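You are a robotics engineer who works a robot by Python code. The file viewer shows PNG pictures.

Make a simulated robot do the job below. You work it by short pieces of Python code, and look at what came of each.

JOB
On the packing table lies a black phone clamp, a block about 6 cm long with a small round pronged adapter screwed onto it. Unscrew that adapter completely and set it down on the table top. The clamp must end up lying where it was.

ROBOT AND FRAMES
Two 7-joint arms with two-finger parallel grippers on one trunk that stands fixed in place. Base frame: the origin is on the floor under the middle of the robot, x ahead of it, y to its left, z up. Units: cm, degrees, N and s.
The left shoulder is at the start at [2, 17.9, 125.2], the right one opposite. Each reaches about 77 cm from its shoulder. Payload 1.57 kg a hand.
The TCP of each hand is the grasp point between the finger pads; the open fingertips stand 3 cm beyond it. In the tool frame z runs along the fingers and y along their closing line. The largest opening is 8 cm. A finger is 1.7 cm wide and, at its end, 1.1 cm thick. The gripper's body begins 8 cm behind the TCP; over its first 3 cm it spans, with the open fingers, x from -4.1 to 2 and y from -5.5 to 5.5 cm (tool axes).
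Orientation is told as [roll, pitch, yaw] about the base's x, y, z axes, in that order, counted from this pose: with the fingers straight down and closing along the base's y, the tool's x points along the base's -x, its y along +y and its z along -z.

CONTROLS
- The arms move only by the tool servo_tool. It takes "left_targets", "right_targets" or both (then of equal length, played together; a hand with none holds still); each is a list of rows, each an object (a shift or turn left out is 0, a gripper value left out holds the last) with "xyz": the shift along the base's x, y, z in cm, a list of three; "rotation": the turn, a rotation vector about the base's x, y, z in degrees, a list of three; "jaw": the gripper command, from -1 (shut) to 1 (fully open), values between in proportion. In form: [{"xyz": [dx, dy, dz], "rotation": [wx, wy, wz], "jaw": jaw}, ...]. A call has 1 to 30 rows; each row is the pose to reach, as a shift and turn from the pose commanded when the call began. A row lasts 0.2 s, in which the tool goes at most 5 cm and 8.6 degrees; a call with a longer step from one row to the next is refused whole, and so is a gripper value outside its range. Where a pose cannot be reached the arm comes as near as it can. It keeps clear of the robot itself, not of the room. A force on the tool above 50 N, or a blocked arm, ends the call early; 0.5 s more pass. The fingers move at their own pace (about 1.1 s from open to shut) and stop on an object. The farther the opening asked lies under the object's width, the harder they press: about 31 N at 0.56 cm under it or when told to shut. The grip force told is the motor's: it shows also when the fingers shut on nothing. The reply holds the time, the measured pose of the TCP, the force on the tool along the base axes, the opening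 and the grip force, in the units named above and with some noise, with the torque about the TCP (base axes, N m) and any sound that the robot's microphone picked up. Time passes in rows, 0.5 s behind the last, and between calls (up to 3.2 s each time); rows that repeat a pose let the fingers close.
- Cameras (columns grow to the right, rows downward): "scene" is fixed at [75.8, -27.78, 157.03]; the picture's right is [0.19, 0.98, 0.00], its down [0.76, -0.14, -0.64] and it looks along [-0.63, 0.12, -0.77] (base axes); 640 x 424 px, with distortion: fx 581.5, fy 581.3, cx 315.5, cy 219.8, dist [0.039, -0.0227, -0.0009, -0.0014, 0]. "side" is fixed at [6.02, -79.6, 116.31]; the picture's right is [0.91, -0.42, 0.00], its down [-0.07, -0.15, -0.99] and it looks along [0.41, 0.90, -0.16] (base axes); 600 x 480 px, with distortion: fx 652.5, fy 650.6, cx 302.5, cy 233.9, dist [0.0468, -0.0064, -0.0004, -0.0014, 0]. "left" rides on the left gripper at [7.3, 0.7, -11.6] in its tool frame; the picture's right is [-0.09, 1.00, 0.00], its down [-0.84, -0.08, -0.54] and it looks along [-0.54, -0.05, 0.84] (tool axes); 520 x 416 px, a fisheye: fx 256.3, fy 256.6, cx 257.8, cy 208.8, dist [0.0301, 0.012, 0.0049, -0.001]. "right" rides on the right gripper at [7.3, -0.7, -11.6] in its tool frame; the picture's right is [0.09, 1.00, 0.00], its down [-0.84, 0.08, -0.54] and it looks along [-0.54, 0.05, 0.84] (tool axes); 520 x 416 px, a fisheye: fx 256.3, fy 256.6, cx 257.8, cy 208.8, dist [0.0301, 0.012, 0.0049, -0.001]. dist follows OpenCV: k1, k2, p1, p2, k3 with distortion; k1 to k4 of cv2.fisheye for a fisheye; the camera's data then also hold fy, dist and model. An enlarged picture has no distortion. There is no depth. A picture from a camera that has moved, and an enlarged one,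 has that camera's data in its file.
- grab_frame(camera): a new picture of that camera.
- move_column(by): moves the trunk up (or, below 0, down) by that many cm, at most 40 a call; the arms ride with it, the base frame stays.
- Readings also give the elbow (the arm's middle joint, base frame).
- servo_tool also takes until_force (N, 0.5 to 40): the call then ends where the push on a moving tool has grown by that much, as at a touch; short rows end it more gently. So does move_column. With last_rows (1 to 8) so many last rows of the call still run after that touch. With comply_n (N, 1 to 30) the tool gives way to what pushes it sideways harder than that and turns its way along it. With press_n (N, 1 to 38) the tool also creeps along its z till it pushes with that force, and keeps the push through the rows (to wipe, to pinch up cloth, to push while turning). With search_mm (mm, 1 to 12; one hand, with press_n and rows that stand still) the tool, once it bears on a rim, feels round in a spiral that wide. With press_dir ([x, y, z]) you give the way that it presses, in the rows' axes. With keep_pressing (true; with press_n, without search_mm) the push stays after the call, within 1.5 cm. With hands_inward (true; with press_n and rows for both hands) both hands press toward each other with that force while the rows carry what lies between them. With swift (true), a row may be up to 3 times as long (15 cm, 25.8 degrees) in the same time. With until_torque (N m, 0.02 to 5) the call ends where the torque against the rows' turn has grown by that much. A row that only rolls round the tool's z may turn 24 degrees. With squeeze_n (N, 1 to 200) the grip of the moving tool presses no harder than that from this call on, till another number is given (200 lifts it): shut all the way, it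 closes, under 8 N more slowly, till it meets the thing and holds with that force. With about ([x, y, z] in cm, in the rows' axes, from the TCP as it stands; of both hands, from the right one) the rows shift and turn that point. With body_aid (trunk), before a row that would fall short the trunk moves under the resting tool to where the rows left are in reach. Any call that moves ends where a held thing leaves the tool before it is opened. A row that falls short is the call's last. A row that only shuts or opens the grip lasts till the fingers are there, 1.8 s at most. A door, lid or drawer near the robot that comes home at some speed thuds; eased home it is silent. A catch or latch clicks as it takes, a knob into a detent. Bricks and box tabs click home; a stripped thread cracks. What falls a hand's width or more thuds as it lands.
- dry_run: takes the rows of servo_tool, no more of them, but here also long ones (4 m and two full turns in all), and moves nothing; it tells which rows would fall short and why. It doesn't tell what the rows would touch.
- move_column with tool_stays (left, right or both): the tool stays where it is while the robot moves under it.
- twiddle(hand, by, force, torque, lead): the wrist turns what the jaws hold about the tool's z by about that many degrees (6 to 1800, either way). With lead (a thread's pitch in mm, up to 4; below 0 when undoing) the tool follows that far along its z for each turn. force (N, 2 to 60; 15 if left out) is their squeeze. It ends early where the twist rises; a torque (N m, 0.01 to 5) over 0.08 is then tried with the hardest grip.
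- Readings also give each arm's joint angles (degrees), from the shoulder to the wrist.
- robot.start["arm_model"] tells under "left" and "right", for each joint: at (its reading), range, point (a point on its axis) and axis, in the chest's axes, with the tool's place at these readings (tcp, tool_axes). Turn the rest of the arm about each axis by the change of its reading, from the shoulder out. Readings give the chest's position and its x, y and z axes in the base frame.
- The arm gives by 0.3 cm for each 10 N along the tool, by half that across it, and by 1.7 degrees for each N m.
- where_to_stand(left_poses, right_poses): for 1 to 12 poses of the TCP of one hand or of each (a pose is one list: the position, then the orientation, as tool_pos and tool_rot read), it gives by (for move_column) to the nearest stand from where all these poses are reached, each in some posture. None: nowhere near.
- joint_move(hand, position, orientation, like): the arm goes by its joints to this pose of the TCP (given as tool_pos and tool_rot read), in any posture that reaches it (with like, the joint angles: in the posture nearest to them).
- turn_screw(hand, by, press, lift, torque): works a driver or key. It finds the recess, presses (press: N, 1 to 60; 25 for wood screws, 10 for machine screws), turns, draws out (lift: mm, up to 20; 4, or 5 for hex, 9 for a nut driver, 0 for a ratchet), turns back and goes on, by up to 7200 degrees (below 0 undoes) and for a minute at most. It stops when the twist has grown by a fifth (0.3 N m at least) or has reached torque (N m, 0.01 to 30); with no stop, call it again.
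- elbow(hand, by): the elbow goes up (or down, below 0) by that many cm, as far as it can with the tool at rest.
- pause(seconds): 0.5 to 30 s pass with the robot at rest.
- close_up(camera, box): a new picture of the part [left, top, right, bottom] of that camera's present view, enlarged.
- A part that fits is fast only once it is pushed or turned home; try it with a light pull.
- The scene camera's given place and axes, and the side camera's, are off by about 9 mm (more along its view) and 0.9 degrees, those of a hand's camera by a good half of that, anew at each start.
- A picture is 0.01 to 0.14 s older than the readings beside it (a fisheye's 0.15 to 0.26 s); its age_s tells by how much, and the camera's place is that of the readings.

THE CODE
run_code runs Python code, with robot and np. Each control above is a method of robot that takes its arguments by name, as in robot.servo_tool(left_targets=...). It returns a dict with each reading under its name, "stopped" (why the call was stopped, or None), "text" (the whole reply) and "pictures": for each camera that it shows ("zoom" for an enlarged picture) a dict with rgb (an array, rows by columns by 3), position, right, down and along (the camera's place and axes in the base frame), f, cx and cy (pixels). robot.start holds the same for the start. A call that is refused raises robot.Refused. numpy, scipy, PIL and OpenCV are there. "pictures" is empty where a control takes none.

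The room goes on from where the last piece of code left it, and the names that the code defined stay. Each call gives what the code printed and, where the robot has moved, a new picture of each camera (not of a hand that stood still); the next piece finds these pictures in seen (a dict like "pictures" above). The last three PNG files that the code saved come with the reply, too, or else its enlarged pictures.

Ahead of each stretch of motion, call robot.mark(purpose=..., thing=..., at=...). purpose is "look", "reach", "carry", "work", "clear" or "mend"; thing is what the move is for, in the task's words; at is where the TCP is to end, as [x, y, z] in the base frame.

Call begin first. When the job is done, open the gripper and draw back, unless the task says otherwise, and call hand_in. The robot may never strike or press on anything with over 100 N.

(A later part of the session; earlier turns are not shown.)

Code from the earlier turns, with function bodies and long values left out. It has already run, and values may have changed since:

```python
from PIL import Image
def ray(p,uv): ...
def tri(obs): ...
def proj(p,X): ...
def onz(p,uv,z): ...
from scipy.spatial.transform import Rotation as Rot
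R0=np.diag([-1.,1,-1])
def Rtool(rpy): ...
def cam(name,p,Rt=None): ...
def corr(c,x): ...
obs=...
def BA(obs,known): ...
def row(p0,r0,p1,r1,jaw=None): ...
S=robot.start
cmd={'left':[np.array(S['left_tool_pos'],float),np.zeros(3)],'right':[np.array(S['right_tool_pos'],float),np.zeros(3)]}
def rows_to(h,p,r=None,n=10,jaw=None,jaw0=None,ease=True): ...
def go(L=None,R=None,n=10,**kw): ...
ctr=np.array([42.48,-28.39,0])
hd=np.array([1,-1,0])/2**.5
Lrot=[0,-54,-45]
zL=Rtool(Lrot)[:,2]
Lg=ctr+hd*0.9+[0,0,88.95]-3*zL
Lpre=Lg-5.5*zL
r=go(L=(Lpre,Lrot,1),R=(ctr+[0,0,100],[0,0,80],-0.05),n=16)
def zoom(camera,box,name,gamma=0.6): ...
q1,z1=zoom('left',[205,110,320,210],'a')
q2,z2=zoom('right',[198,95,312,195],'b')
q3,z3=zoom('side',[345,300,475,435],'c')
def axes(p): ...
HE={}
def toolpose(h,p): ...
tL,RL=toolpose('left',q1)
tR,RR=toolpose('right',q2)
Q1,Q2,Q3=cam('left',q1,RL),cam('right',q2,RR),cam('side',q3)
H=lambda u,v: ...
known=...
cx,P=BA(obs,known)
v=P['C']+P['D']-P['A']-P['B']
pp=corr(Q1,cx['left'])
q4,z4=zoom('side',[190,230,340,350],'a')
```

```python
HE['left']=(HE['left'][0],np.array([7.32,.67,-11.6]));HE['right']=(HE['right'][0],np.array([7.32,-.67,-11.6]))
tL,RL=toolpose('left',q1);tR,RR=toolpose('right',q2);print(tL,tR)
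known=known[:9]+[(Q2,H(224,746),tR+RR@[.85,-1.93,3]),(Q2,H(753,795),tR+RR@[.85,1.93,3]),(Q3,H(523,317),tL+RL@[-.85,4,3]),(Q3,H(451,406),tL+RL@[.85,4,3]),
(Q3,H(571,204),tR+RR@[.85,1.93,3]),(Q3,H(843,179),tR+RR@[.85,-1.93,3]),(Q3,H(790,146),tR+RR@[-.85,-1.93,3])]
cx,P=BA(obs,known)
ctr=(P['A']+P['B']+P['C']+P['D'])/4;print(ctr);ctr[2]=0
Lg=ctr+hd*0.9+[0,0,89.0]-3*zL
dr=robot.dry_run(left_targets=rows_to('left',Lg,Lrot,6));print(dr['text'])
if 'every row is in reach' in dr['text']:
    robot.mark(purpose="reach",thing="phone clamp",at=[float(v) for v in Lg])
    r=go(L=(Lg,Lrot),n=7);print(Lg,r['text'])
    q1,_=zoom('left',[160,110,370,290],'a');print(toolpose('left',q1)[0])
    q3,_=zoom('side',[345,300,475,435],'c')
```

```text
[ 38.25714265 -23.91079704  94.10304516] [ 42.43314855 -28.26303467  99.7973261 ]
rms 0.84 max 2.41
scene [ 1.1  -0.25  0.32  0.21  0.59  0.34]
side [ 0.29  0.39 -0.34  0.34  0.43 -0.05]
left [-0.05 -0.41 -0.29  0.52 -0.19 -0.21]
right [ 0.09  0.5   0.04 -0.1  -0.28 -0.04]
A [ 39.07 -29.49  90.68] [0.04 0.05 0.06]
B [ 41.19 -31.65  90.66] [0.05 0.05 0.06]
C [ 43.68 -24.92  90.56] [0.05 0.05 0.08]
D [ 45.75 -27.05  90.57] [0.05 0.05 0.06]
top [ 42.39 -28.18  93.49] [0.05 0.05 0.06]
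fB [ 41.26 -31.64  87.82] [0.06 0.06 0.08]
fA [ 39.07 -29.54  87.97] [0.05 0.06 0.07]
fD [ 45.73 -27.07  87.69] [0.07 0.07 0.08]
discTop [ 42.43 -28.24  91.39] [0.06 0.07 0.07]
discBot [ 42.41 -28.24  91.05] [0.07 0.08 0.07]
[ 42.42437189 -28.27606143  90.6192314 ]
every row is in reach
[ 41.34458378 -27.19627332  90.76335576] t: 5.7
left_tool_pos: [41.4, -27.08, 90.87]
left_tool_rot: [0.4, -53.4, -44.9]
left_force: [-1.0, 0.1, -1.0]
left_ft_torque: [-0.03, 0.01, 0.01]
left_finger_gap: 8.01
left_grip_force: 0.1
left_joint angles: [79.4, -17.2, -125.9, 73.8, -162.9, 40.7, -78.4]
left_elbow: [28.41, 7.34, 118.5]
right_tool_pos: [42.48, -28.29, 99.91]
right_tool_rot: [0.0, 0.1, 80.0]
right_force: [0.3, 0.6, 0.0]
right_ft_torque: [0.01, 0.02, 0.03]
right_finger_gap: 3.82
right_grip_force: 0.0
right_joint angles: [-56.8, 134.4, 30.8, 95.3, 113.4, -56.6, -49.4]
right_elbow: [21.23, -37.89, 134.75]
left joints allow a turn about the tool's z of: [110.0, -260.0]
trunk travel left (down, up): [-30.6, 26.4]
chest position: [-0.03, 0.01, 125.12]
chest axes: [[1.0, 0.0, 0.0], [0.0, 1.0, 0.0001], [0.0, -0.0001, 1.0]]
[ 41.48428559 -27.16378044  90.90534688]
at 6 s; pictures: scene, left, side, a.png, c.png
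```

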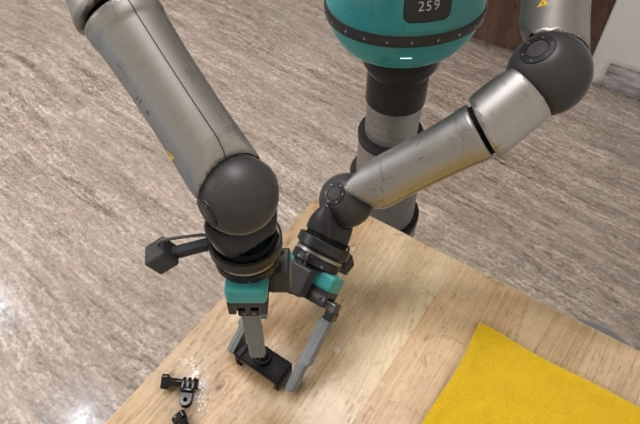

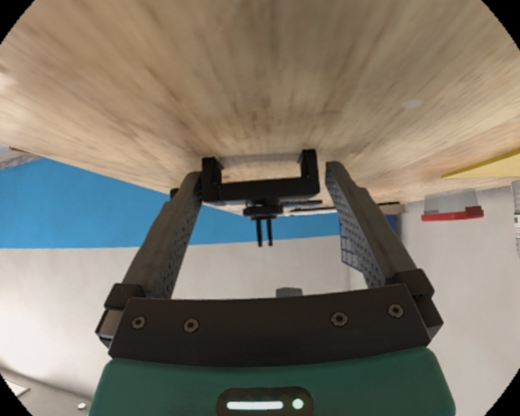

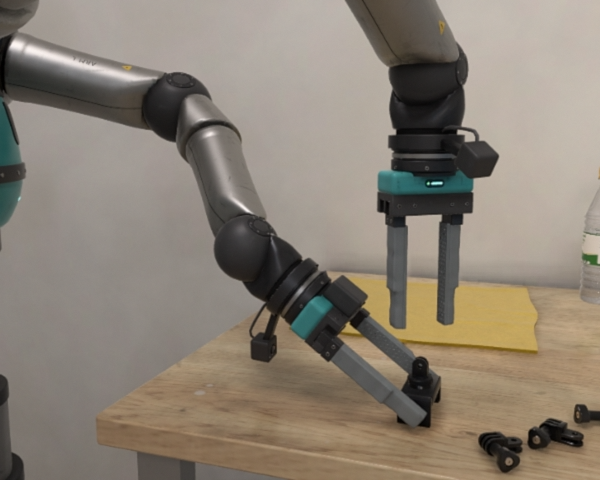

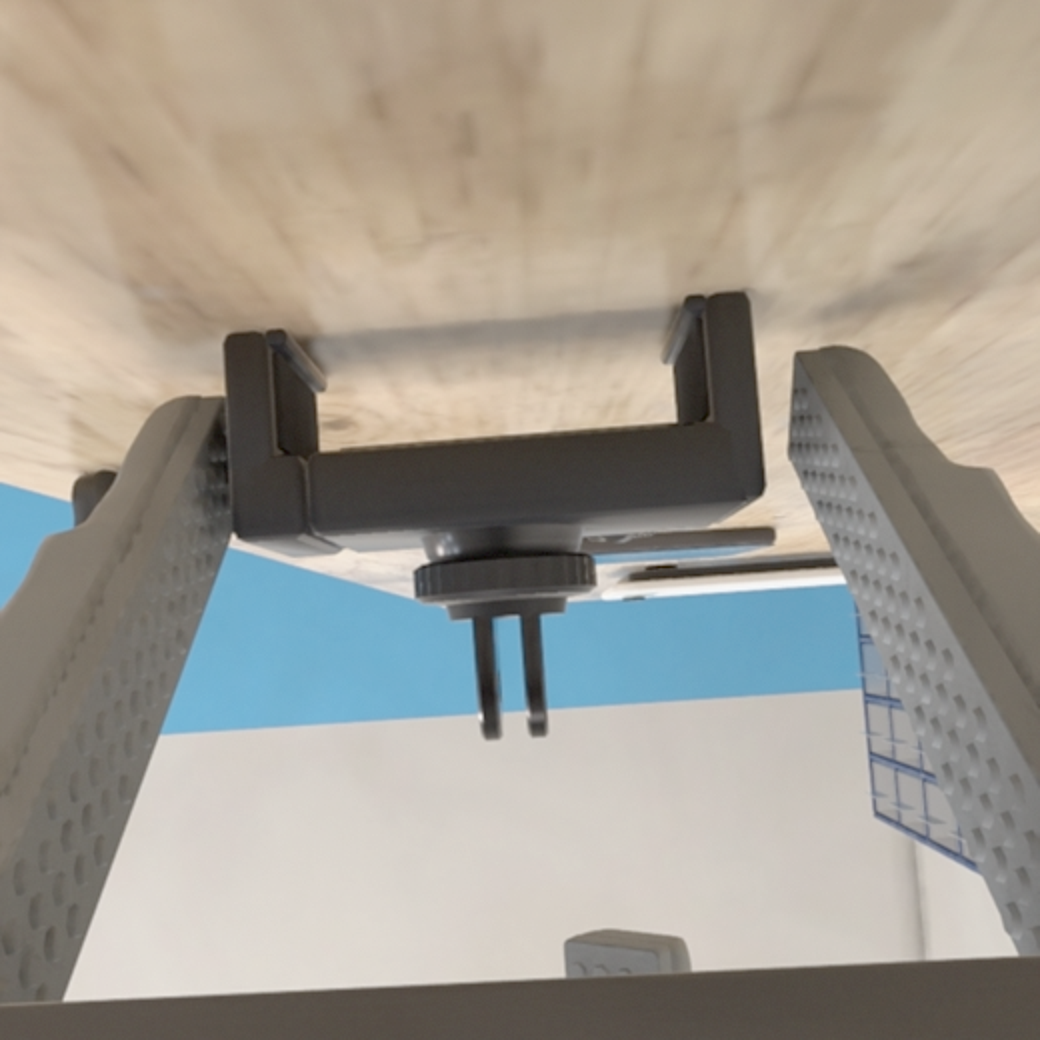

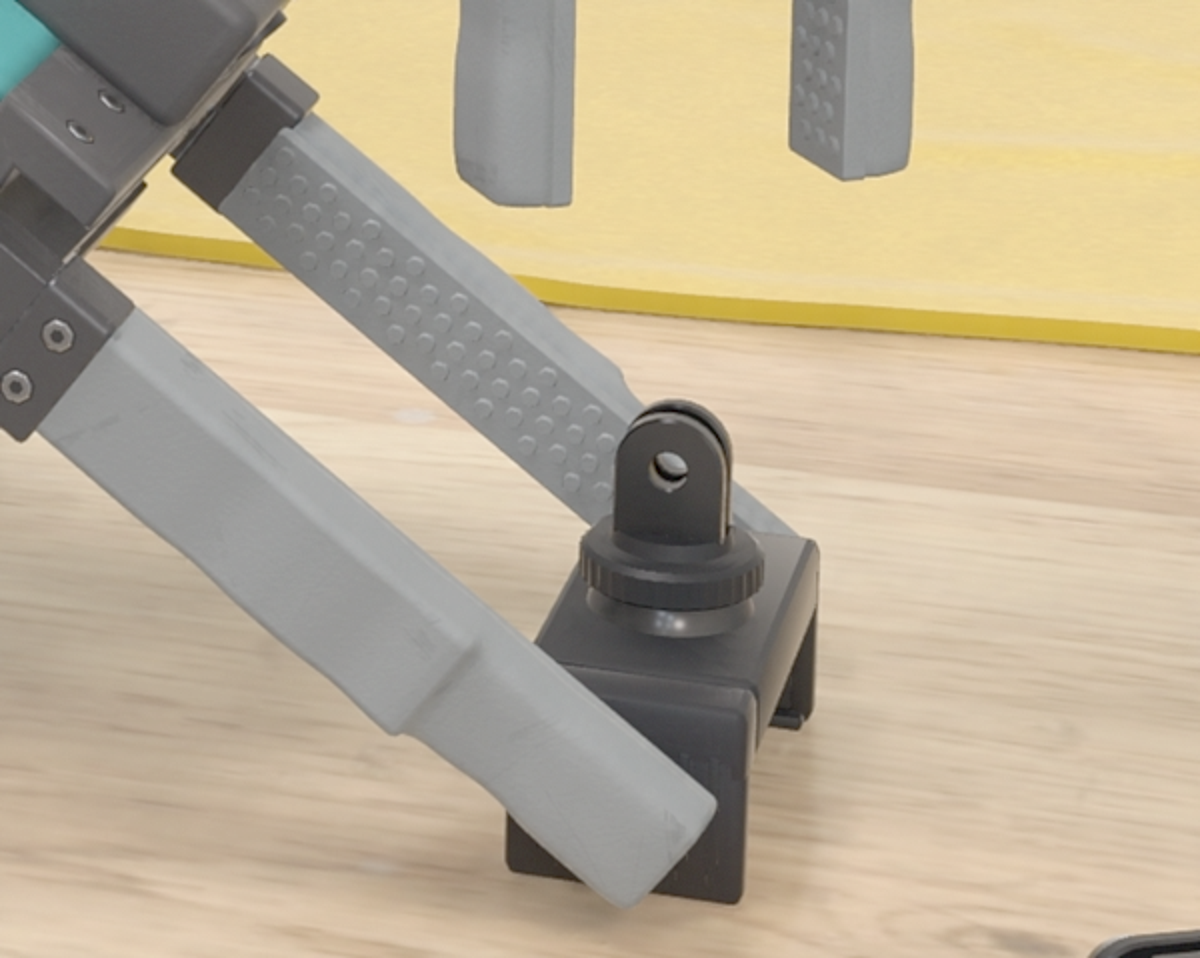

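```python
Lg=Lg+np.array([-.11,-.11,0])
robot.mark(purpose="reach",thing="phone clamp",at=[float(v) for v in Lg])
r=go(L=(Lg,Lrot,-1),n=5,squeeze_n=28);print(r['text'])
q1,_=zoom('left',[160,110,370,290],'a');print(toolpose('left',q1)[0])
q2n,_=zoom('right',[198,95,312,195],'b');print(toolpose('right',q2n)[0])
q3,_=zoom('side',[345,300,475,435],'c')
```

```text
t: 7.2
left_tool_pos: [41.38, -27.23, 90.85]
left_tool_rot: [0.0, -53.6, -44.7]
left_force: [0.1, 0.8, 0.2]
left_ft_torque: [0.04, -0.04, 0.02]
left_finger_gap: 6.7
left_grip_force: 30.7
left_joint angles: [77.8, -16.4, -124.1, 73.7, -163.7, 41.1, -80.5]
left_elbow: [28.73, 7.4, 117.61]
right_tool_pos: [42.48, -28.29, 99.9]
right_tool_rot: [0.0, 0.1, 80.0]
right_force: [-0.4, -1.0, -0.3]
right_ft_torque: [0.0, 0.02, 0.01]
right_finger_gap: 3.82
right_grip_force: 0.1
right_joint angles: [-57.0, 134.4, 30.8, 95.3, 113.4, -56.4, -49.4]
right_elbow: [21.23, -37.89, 134.75]
left joints allow a turn about the tool's z of: [110.0, -260.0]
trunk travel left (down, up): [-30.6, 26.4]
chest position: [0.01, 0.05, 125.2]
chest axes: [[1.0, 0.0, 0.0], [0.0, 1.0, 0.0], [0.0, 0.0, 1.0]]
[ 41.29982347 -27.21424479  90.91645772]
[ 42.44414791 -28.28303819  99.8287151 ]
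at 7 s; pictures: scene, left, side, a.png, b.png, c.png
```

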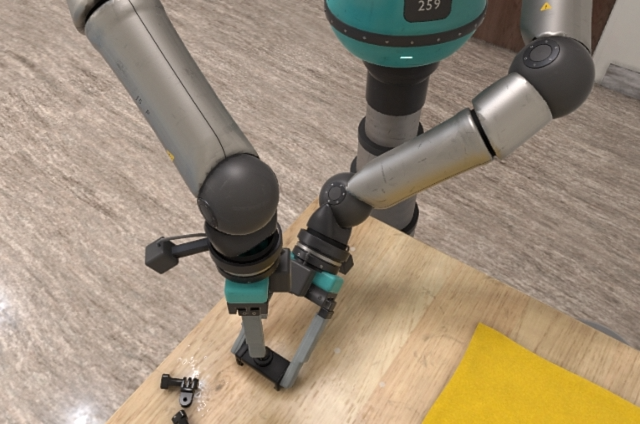

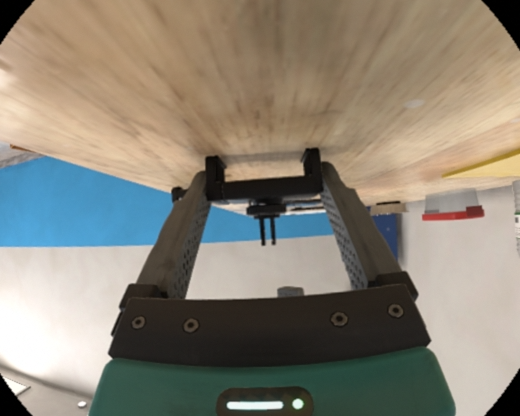

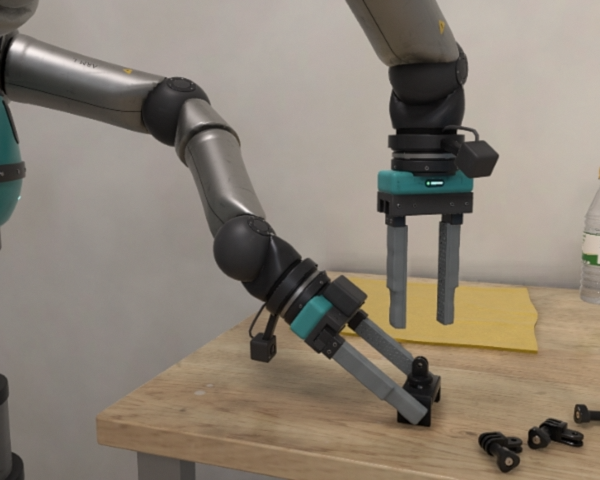

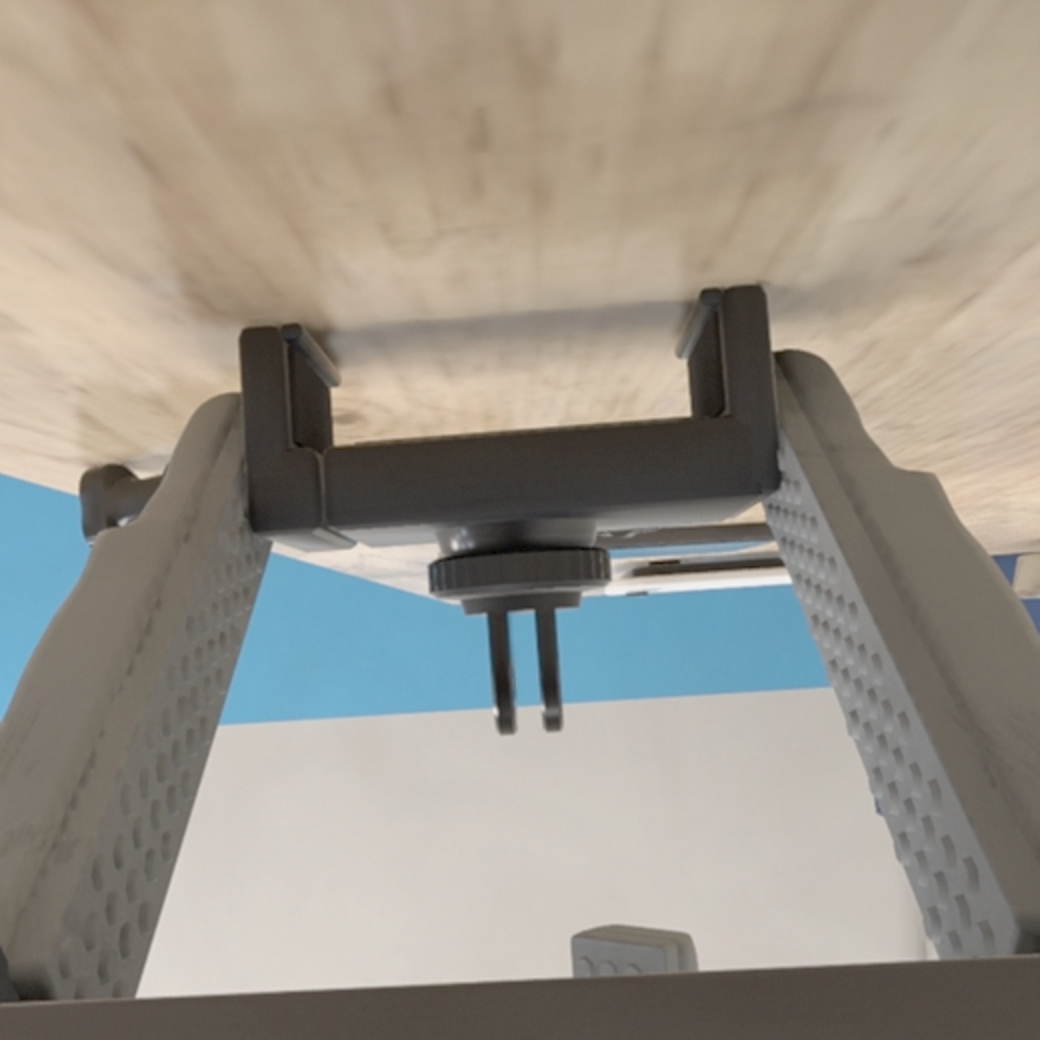

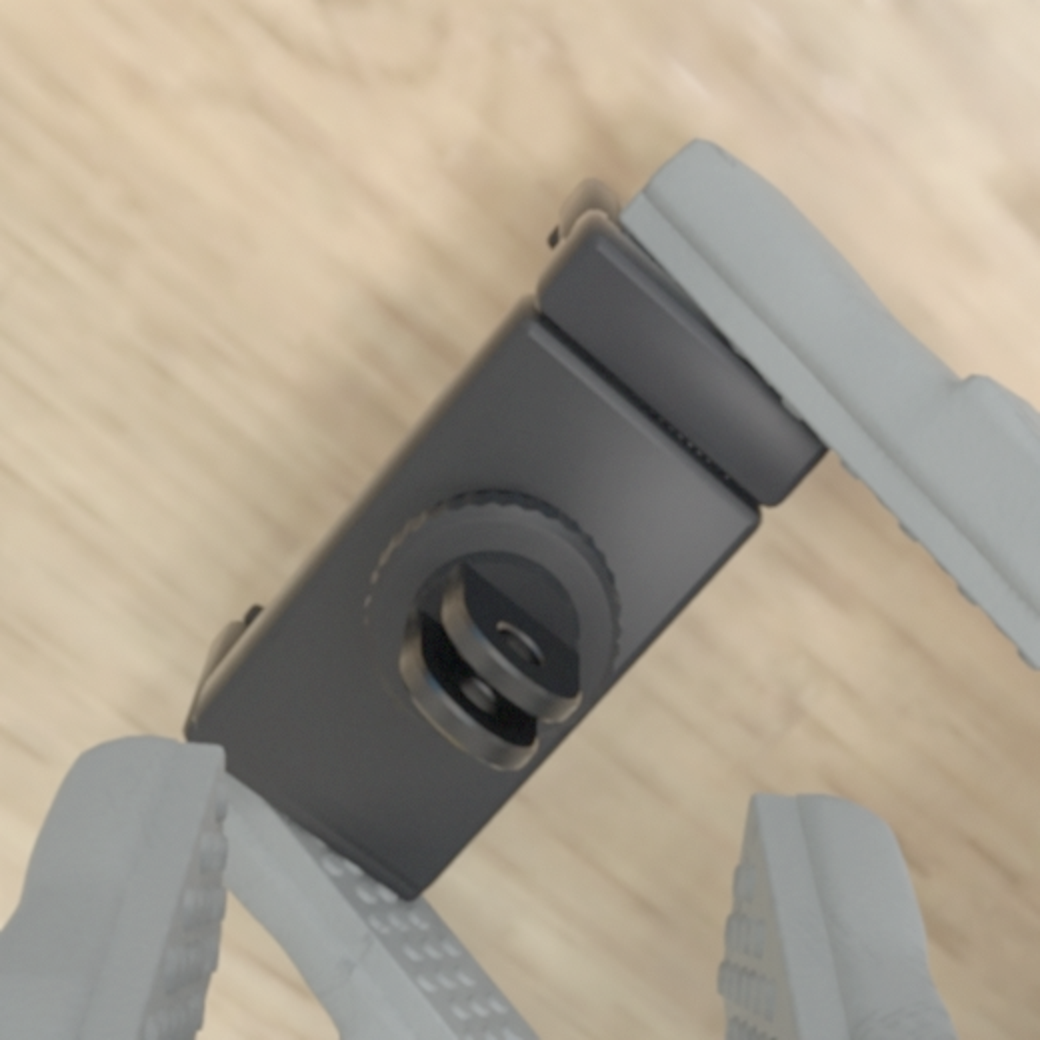

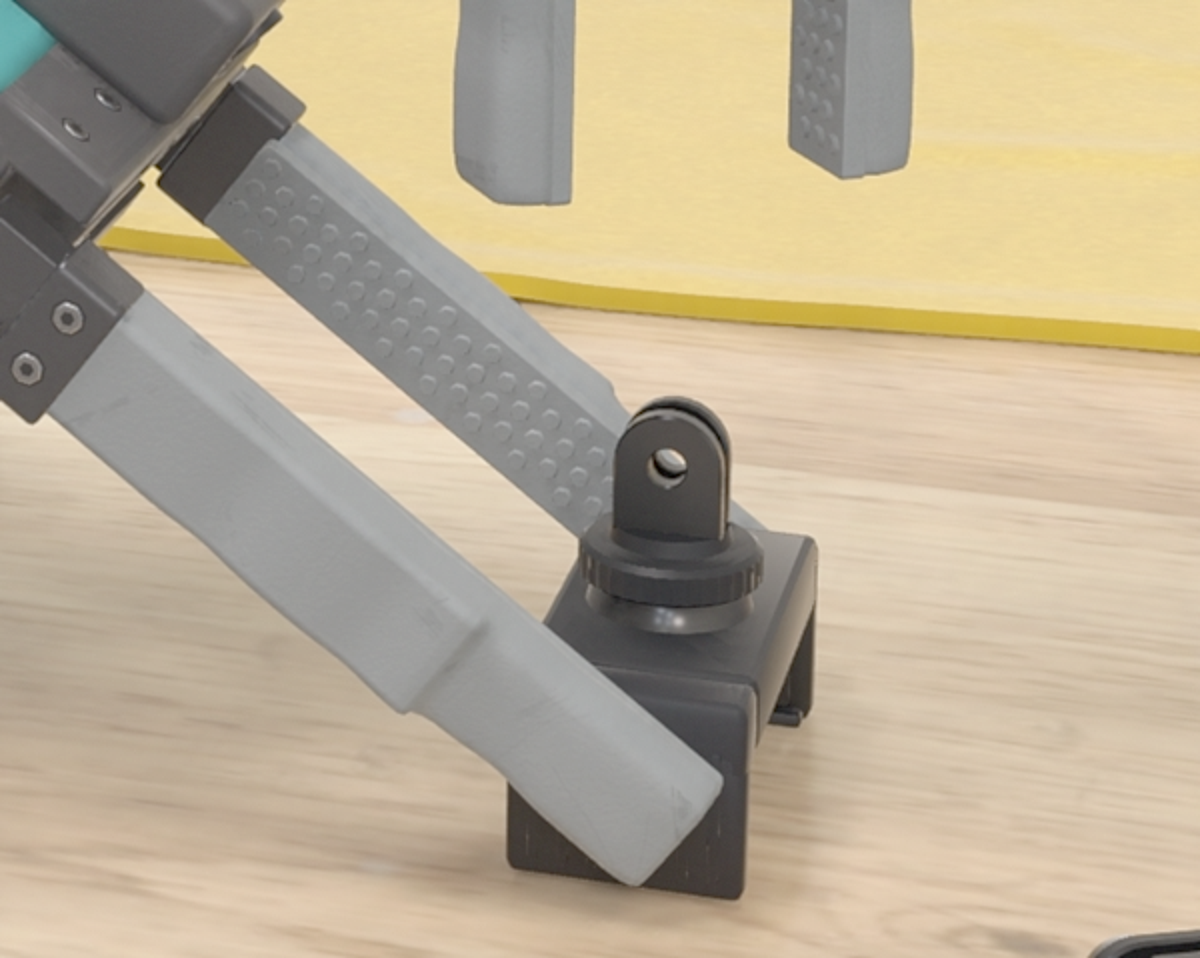

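```python
tL,RL=toolpose('left',q1);tR,RR=toolpose('right',q2n)
ad=tri([(corr(cam('left',q1,RL),cx['left']),H(520,584)),(corr(cam('right',q2n,RR),cx['right']),H(492,620)),(corr(cam('side',q3),cx['side']),H(671,545))]);print(ad)
Rg=cmd['right'][0]+np.array([-.08,.11,-5.92])
dr=robot.dry_run(right_targets=rows_to('right',Rg,None,6));print(dr['text'])
if 'every row is in reach' in dr['text']:
    robot.mark(purpose="reach",thing="round pronged adapter",at=[float(v) for v in Rg])
    r=go(R=(Rg,None),n=8);print(Rg,r['text'])
    q1,_=zoom('left',[205,160,325,260],'a');print(toolpose('left',q1)[0])
    q2n,_=zoom('right',[195,130,315,235],'b');print(toolpose('right',q2n)[0])
    q3,_=zoom('side',[365,335,475,435],'c')
```

```text
(array([ 42.35, -28.28,  91.48]), [0.07, 0.08, 0.01])
every row is in reach
[ 42.4  -28.28  94.08] t: 9.1
left_tool_pos: [41.37, -27.23, 90.85]
left_tool_rot: [0.0, -53.6, -44.7]
left_force: [0.2, -0.6, -0.2]
left_ft_torque: [0.02, 0.0, 0.02]
left_finger_gap: 6.7
left_grip_force: 31.5
left_joint angles: [77.8, -16.4, -124.1, 73.6, -163.7, 41.1, -80.5]
left_elbow: [28.73, 7.4, 117.61]
right_tool_pos: [42.37, -28.07, 94.07]
right_tool_rot: [0.0, 0.1, 80.0]
right_force: [-0.4, -0.3, 0.6]
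right_ft_torque: [0.01, 0.04, 0.03]
right_finger_gap: 3.82
right_grip_force: 0.2
right_joint angles: [-66.2, 136.6, 30.6, 92.4, 110.6, -48.9, -48.0]
right_elbow: [23.12, -36.8, 131.64]
right joints allow a turn about the tool's z of: [230.0, -120.0]
trunk travel left (down, up): [-30.6, 26.4]
chest position: [0.01, 0.05, 125.2]
chest axes: [[1.0, 0.0, 0.0], [0.0, 1.0, 0.0], [0.0, 0.0, 1.0]]
[ 41.29982347 -27.21286998  90.91645611]
[ 42.53982878 -28.0154526   94.00192371]
at 9 s; pictures: scene, right, side, a.png, b.png, c.png
```

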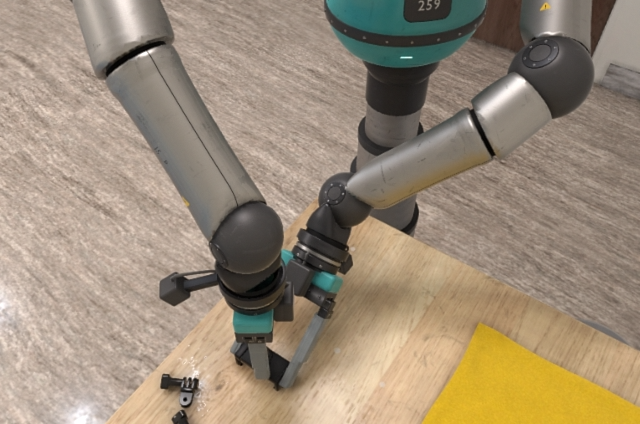

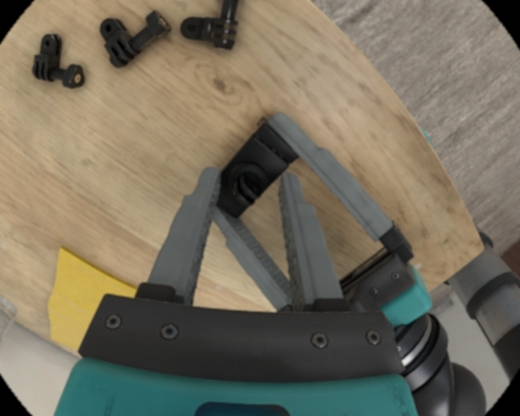

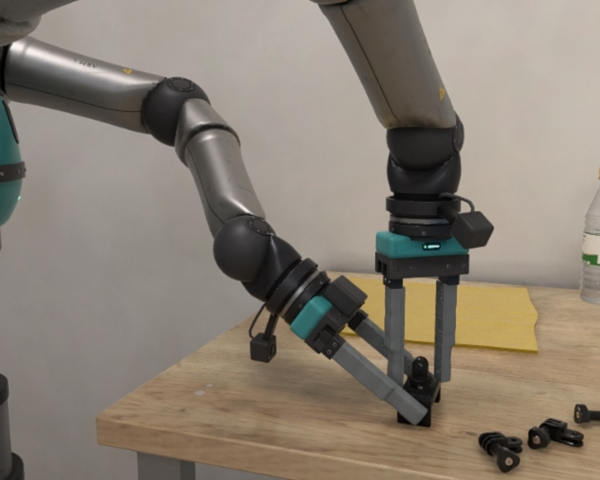

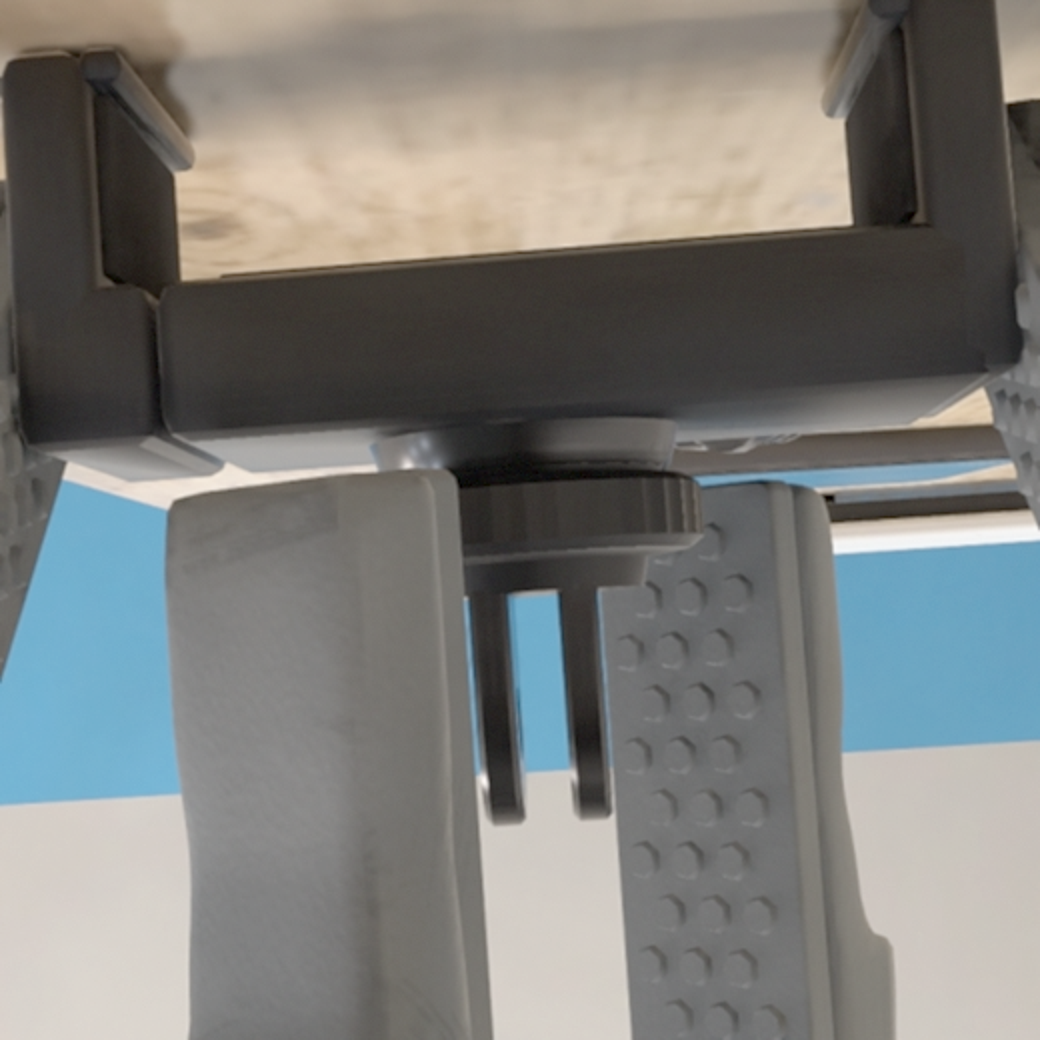

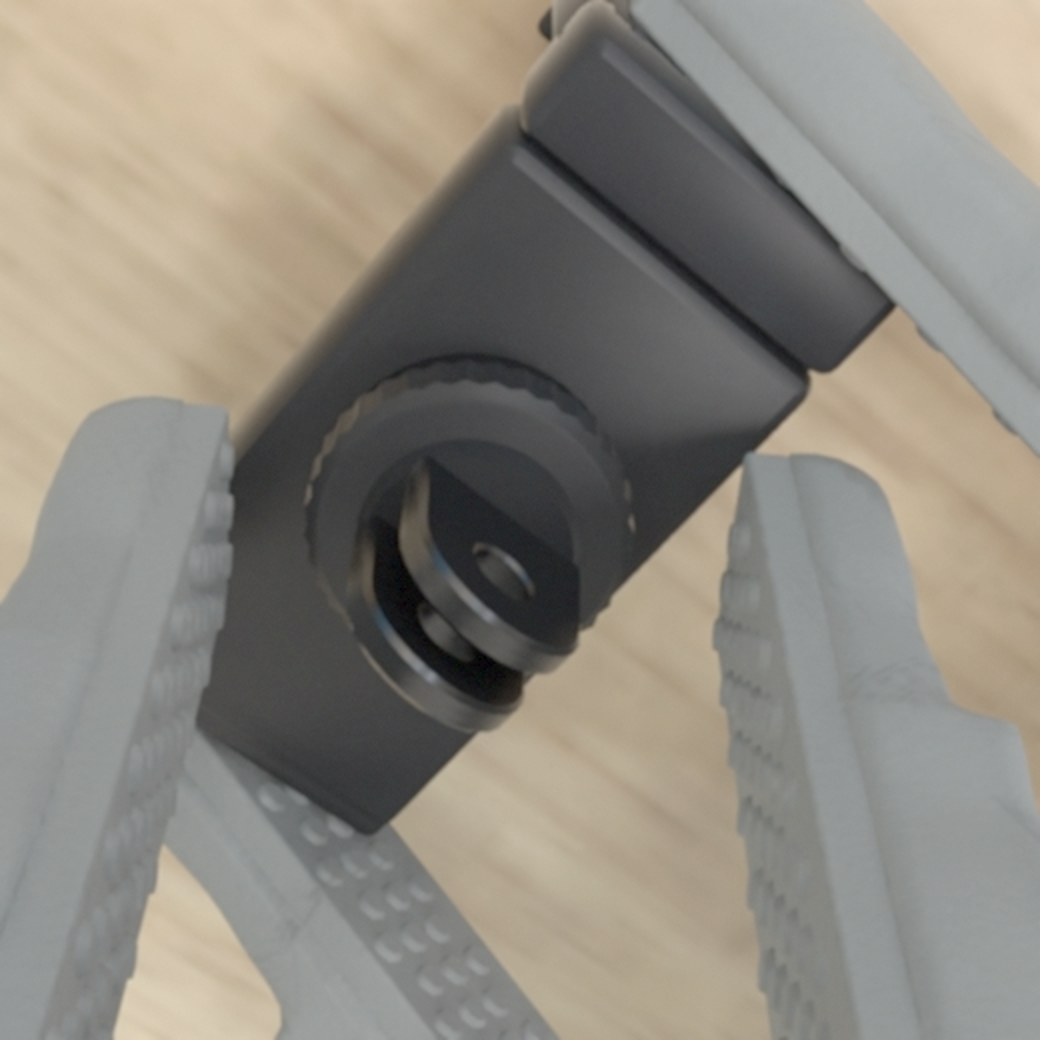

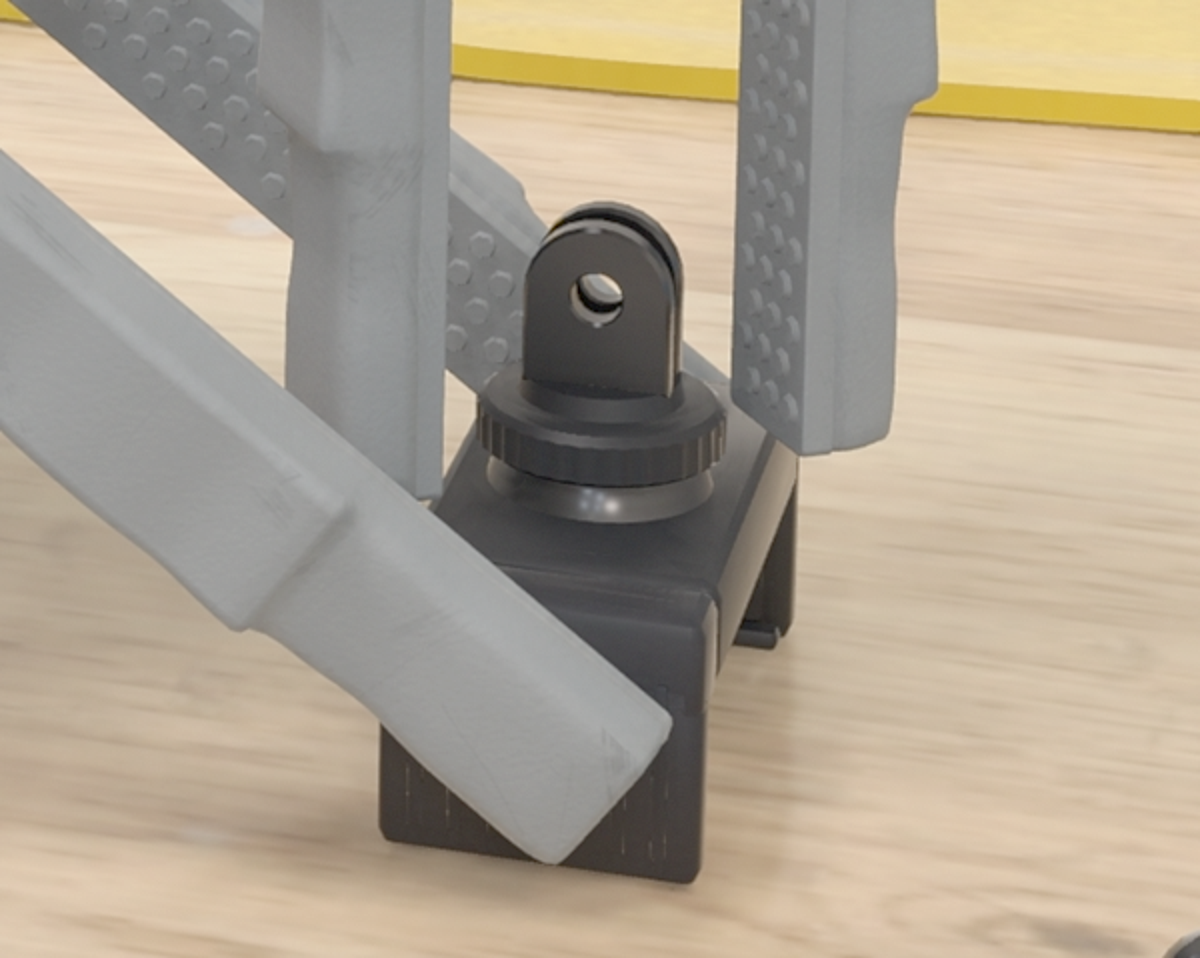

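```python
Rg=cmd['right'][0]+np.array([.11,-.11,-.15])
robot.mark(purpose="reach",thing="round pronged adapter",at=[float(v) for v in Rg])
r=go(R=(Rg,None,-1),n=5,squeeze_n=20);print(r['text'])
q1,_=zoom('left',[205,160,325,260],'a')
q2n,_=zoom('right',[195,130,315,235],'b')
q3,_=zoom('side',[365,335,475,435],'c')
```

```text
t: 10.9
left_tool_pos: [41.38, -27.27, 90.84]
left_tool_rot: [0.3, -53.5, -44.8]
left_force: [0.8, -2.2, 0.3]
left_ft_torque: [0.08, 0.0, 0.01]
left_finger_gap: 6.7
left_grip_force: 30.9
left_joint angles: [77.8, -16.6, -124.1, 73.4, -163.4, 41.0, -80.7]
left_elbow: [28.73, 7.4, 117.61]
right_tool_pos: [42.47, -28.22, 94.03]
right_tool_rot: [0.0, 0.0, 80.0]
right_force: [-1.5, 2.7, 1.5]
right_ft_torque: [0.07, 0.02, -0.01]
right_finger_gap: 2.35
right_grip_force: 18.0
right_joint angles: [-66.4, 136.5, 30.8, 92.0, 110.8, -49.0, -48.5]
right_elbow: [23.22, -36.87, 131.79]
right joints allow a turn about the tool's z of: [230.0, -120.0]
trunk travel left (down, up): [-30.6, 26.4]
chest position: [-0.01, 0.06, 125.2]
chest axes: [[1.0, 0.0, 0.0002], [0.0, 1.0, -0.0001], [-0.0002, 0.0001, 1.0]]
at 11 s; pictures: scene, right, side, a.png, b.png, c.png
```

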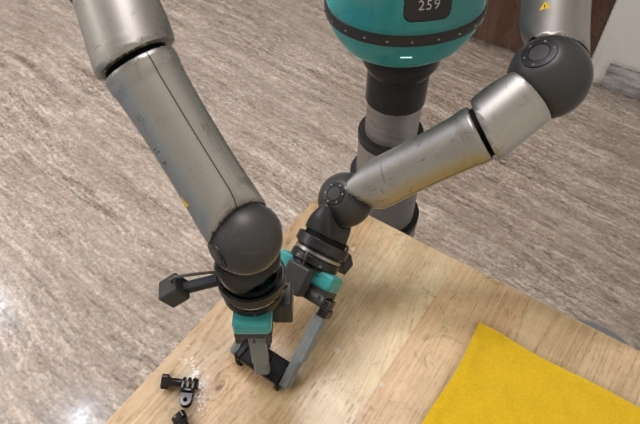

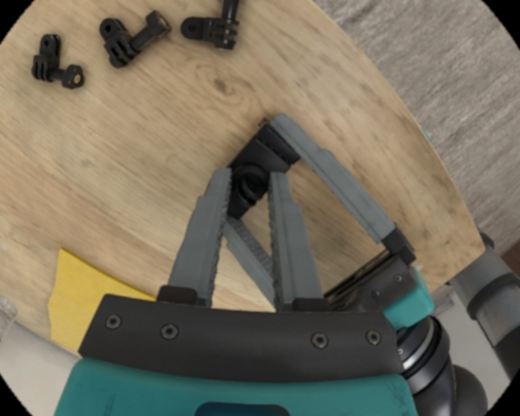

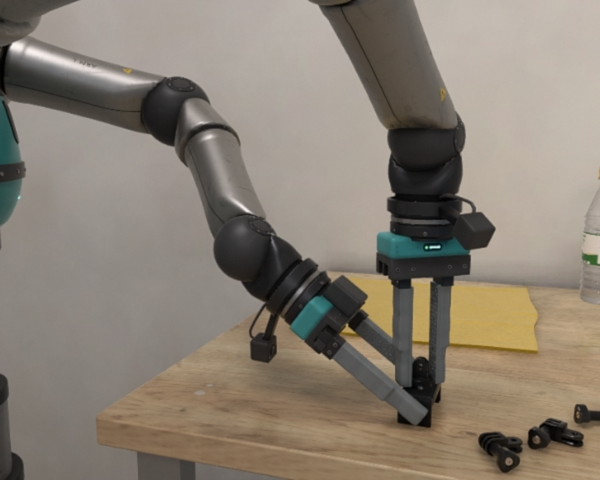

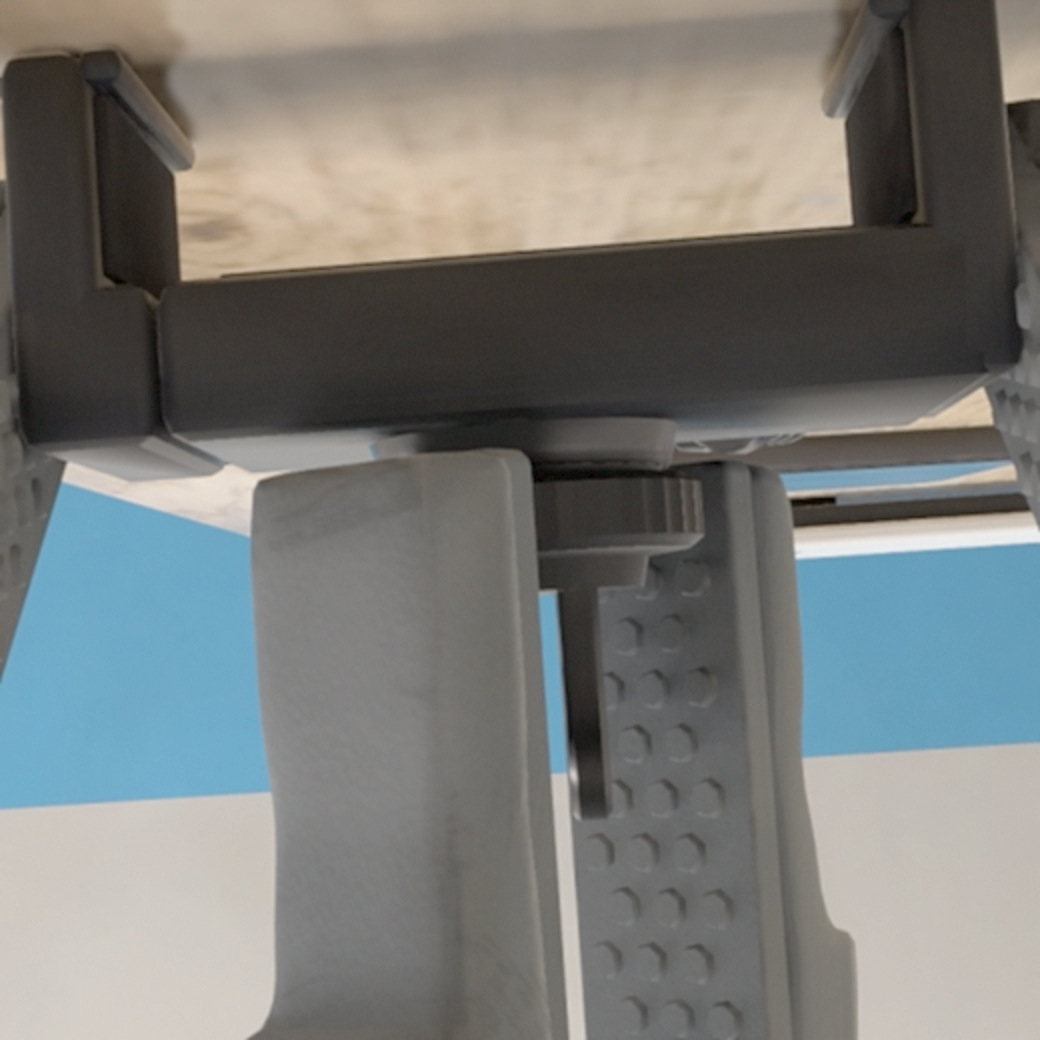

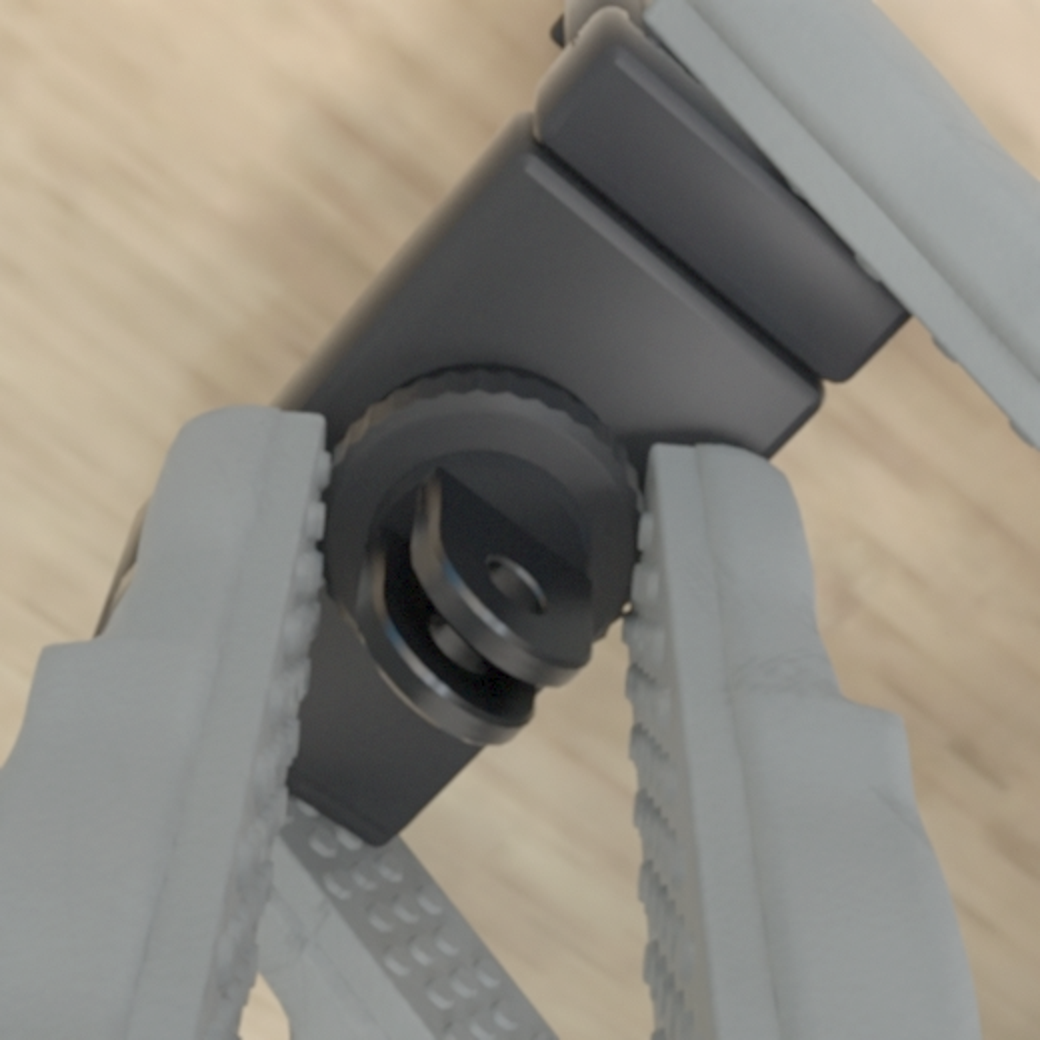

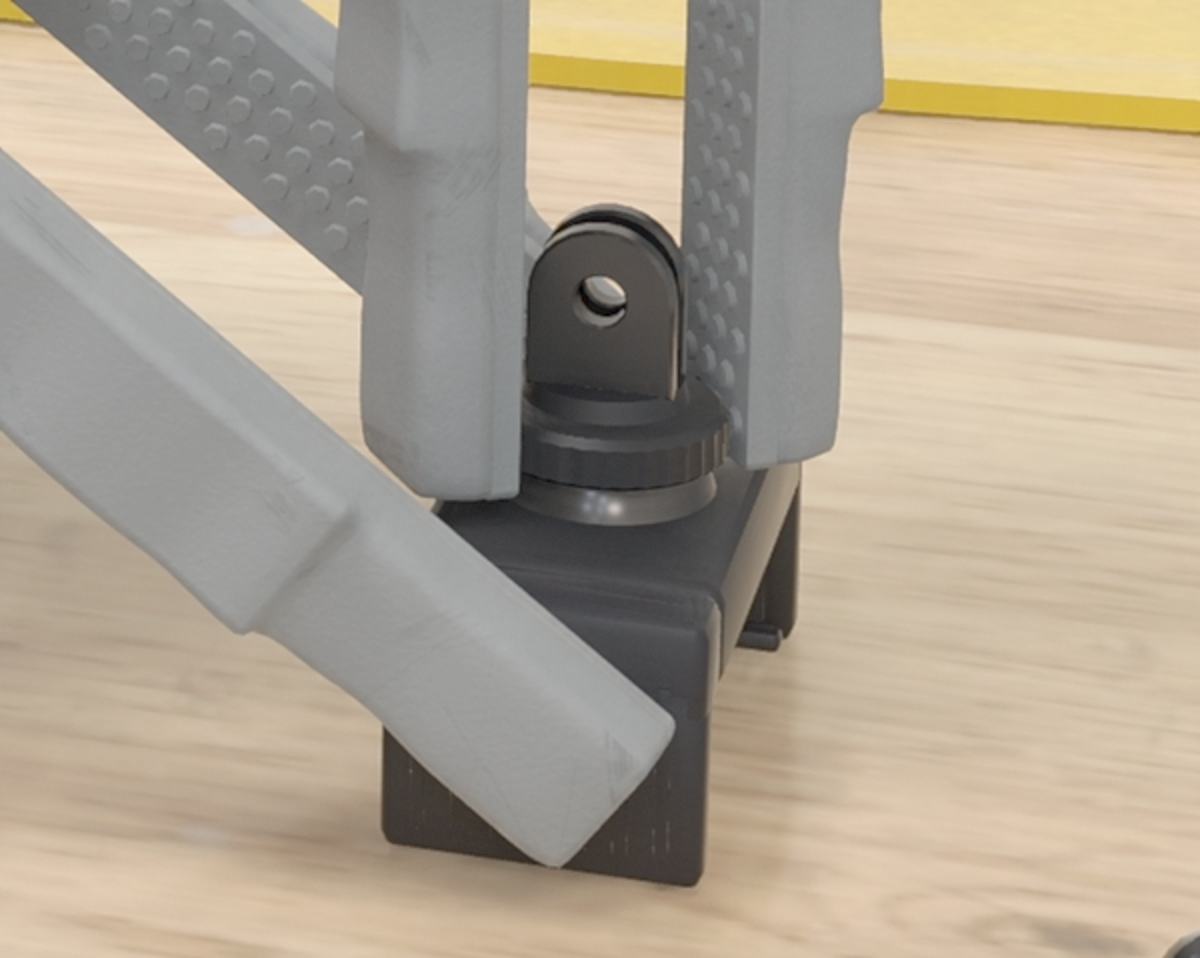

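```python
robot.mark(purpose="work",thing="round pronged adapter",at=[42.47,-28.22,94.5])
r=robot.twiddle(hand="right",by=-270,force=20,torque=0.5,lead=-1.27);print(r['text'])
q1,_=zoom('left',[205,160,325,260],'a')
q2n,_=zoom('right',[195,130,315,235],'b')
q3,_=zoom('side',[365,335,475,435],'c')
```

```text
t: 21.7
left_tool_pos: [41.4, -27.15, 90.93]
left_tool_rot: [0.2, -53.6, -44.8]
left_force: [0.2, 0.1, 0.0]
left_mean force: [-0.22, -0.56, 1.78]
left_ft_torque: [0.08, -0.02, 0.0]
left_finger_gap: 6.7
left_grip_force: 31.0
left_joint angles: [77.9, -16.3, -124.0, 74.0, -163.7, 41.3, -80.5]
left_elbow: [28.48, 7.54, 117.88]
right_tool_pos: [42.33, -28.27, 94.26]
right_tool_rot: [0.2, -0.3, 170.1]
right_force: [0.3, 0.4, -0.9]
right_mean force: [0.29, 0.32, -1.25]
right_ft_torque: [-0.01, 0.0, 0.03]
right_finger_gap: 3.77
right_grip_force: 0.0
right_joint angles: [-66.5, 135.6, 32.0, 92.3, 109.9, -50.5, -138.3]
right_elbow: [22.96, -37.43, 131.69]
trunk travel left (down, up): [-30.5, 26.5]
chest position: [-0.02, 0.01, 125.18]
chest axes: [[1.0, 0.0, 0.0001], [0.0, 1.0, 0.0], [-0.0001, 0.0, 1.0]]
fingers rolled: -270.0
strokes: 3
at 22 s; pictures: scene, right, side, a.png, b.png, c.png
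```

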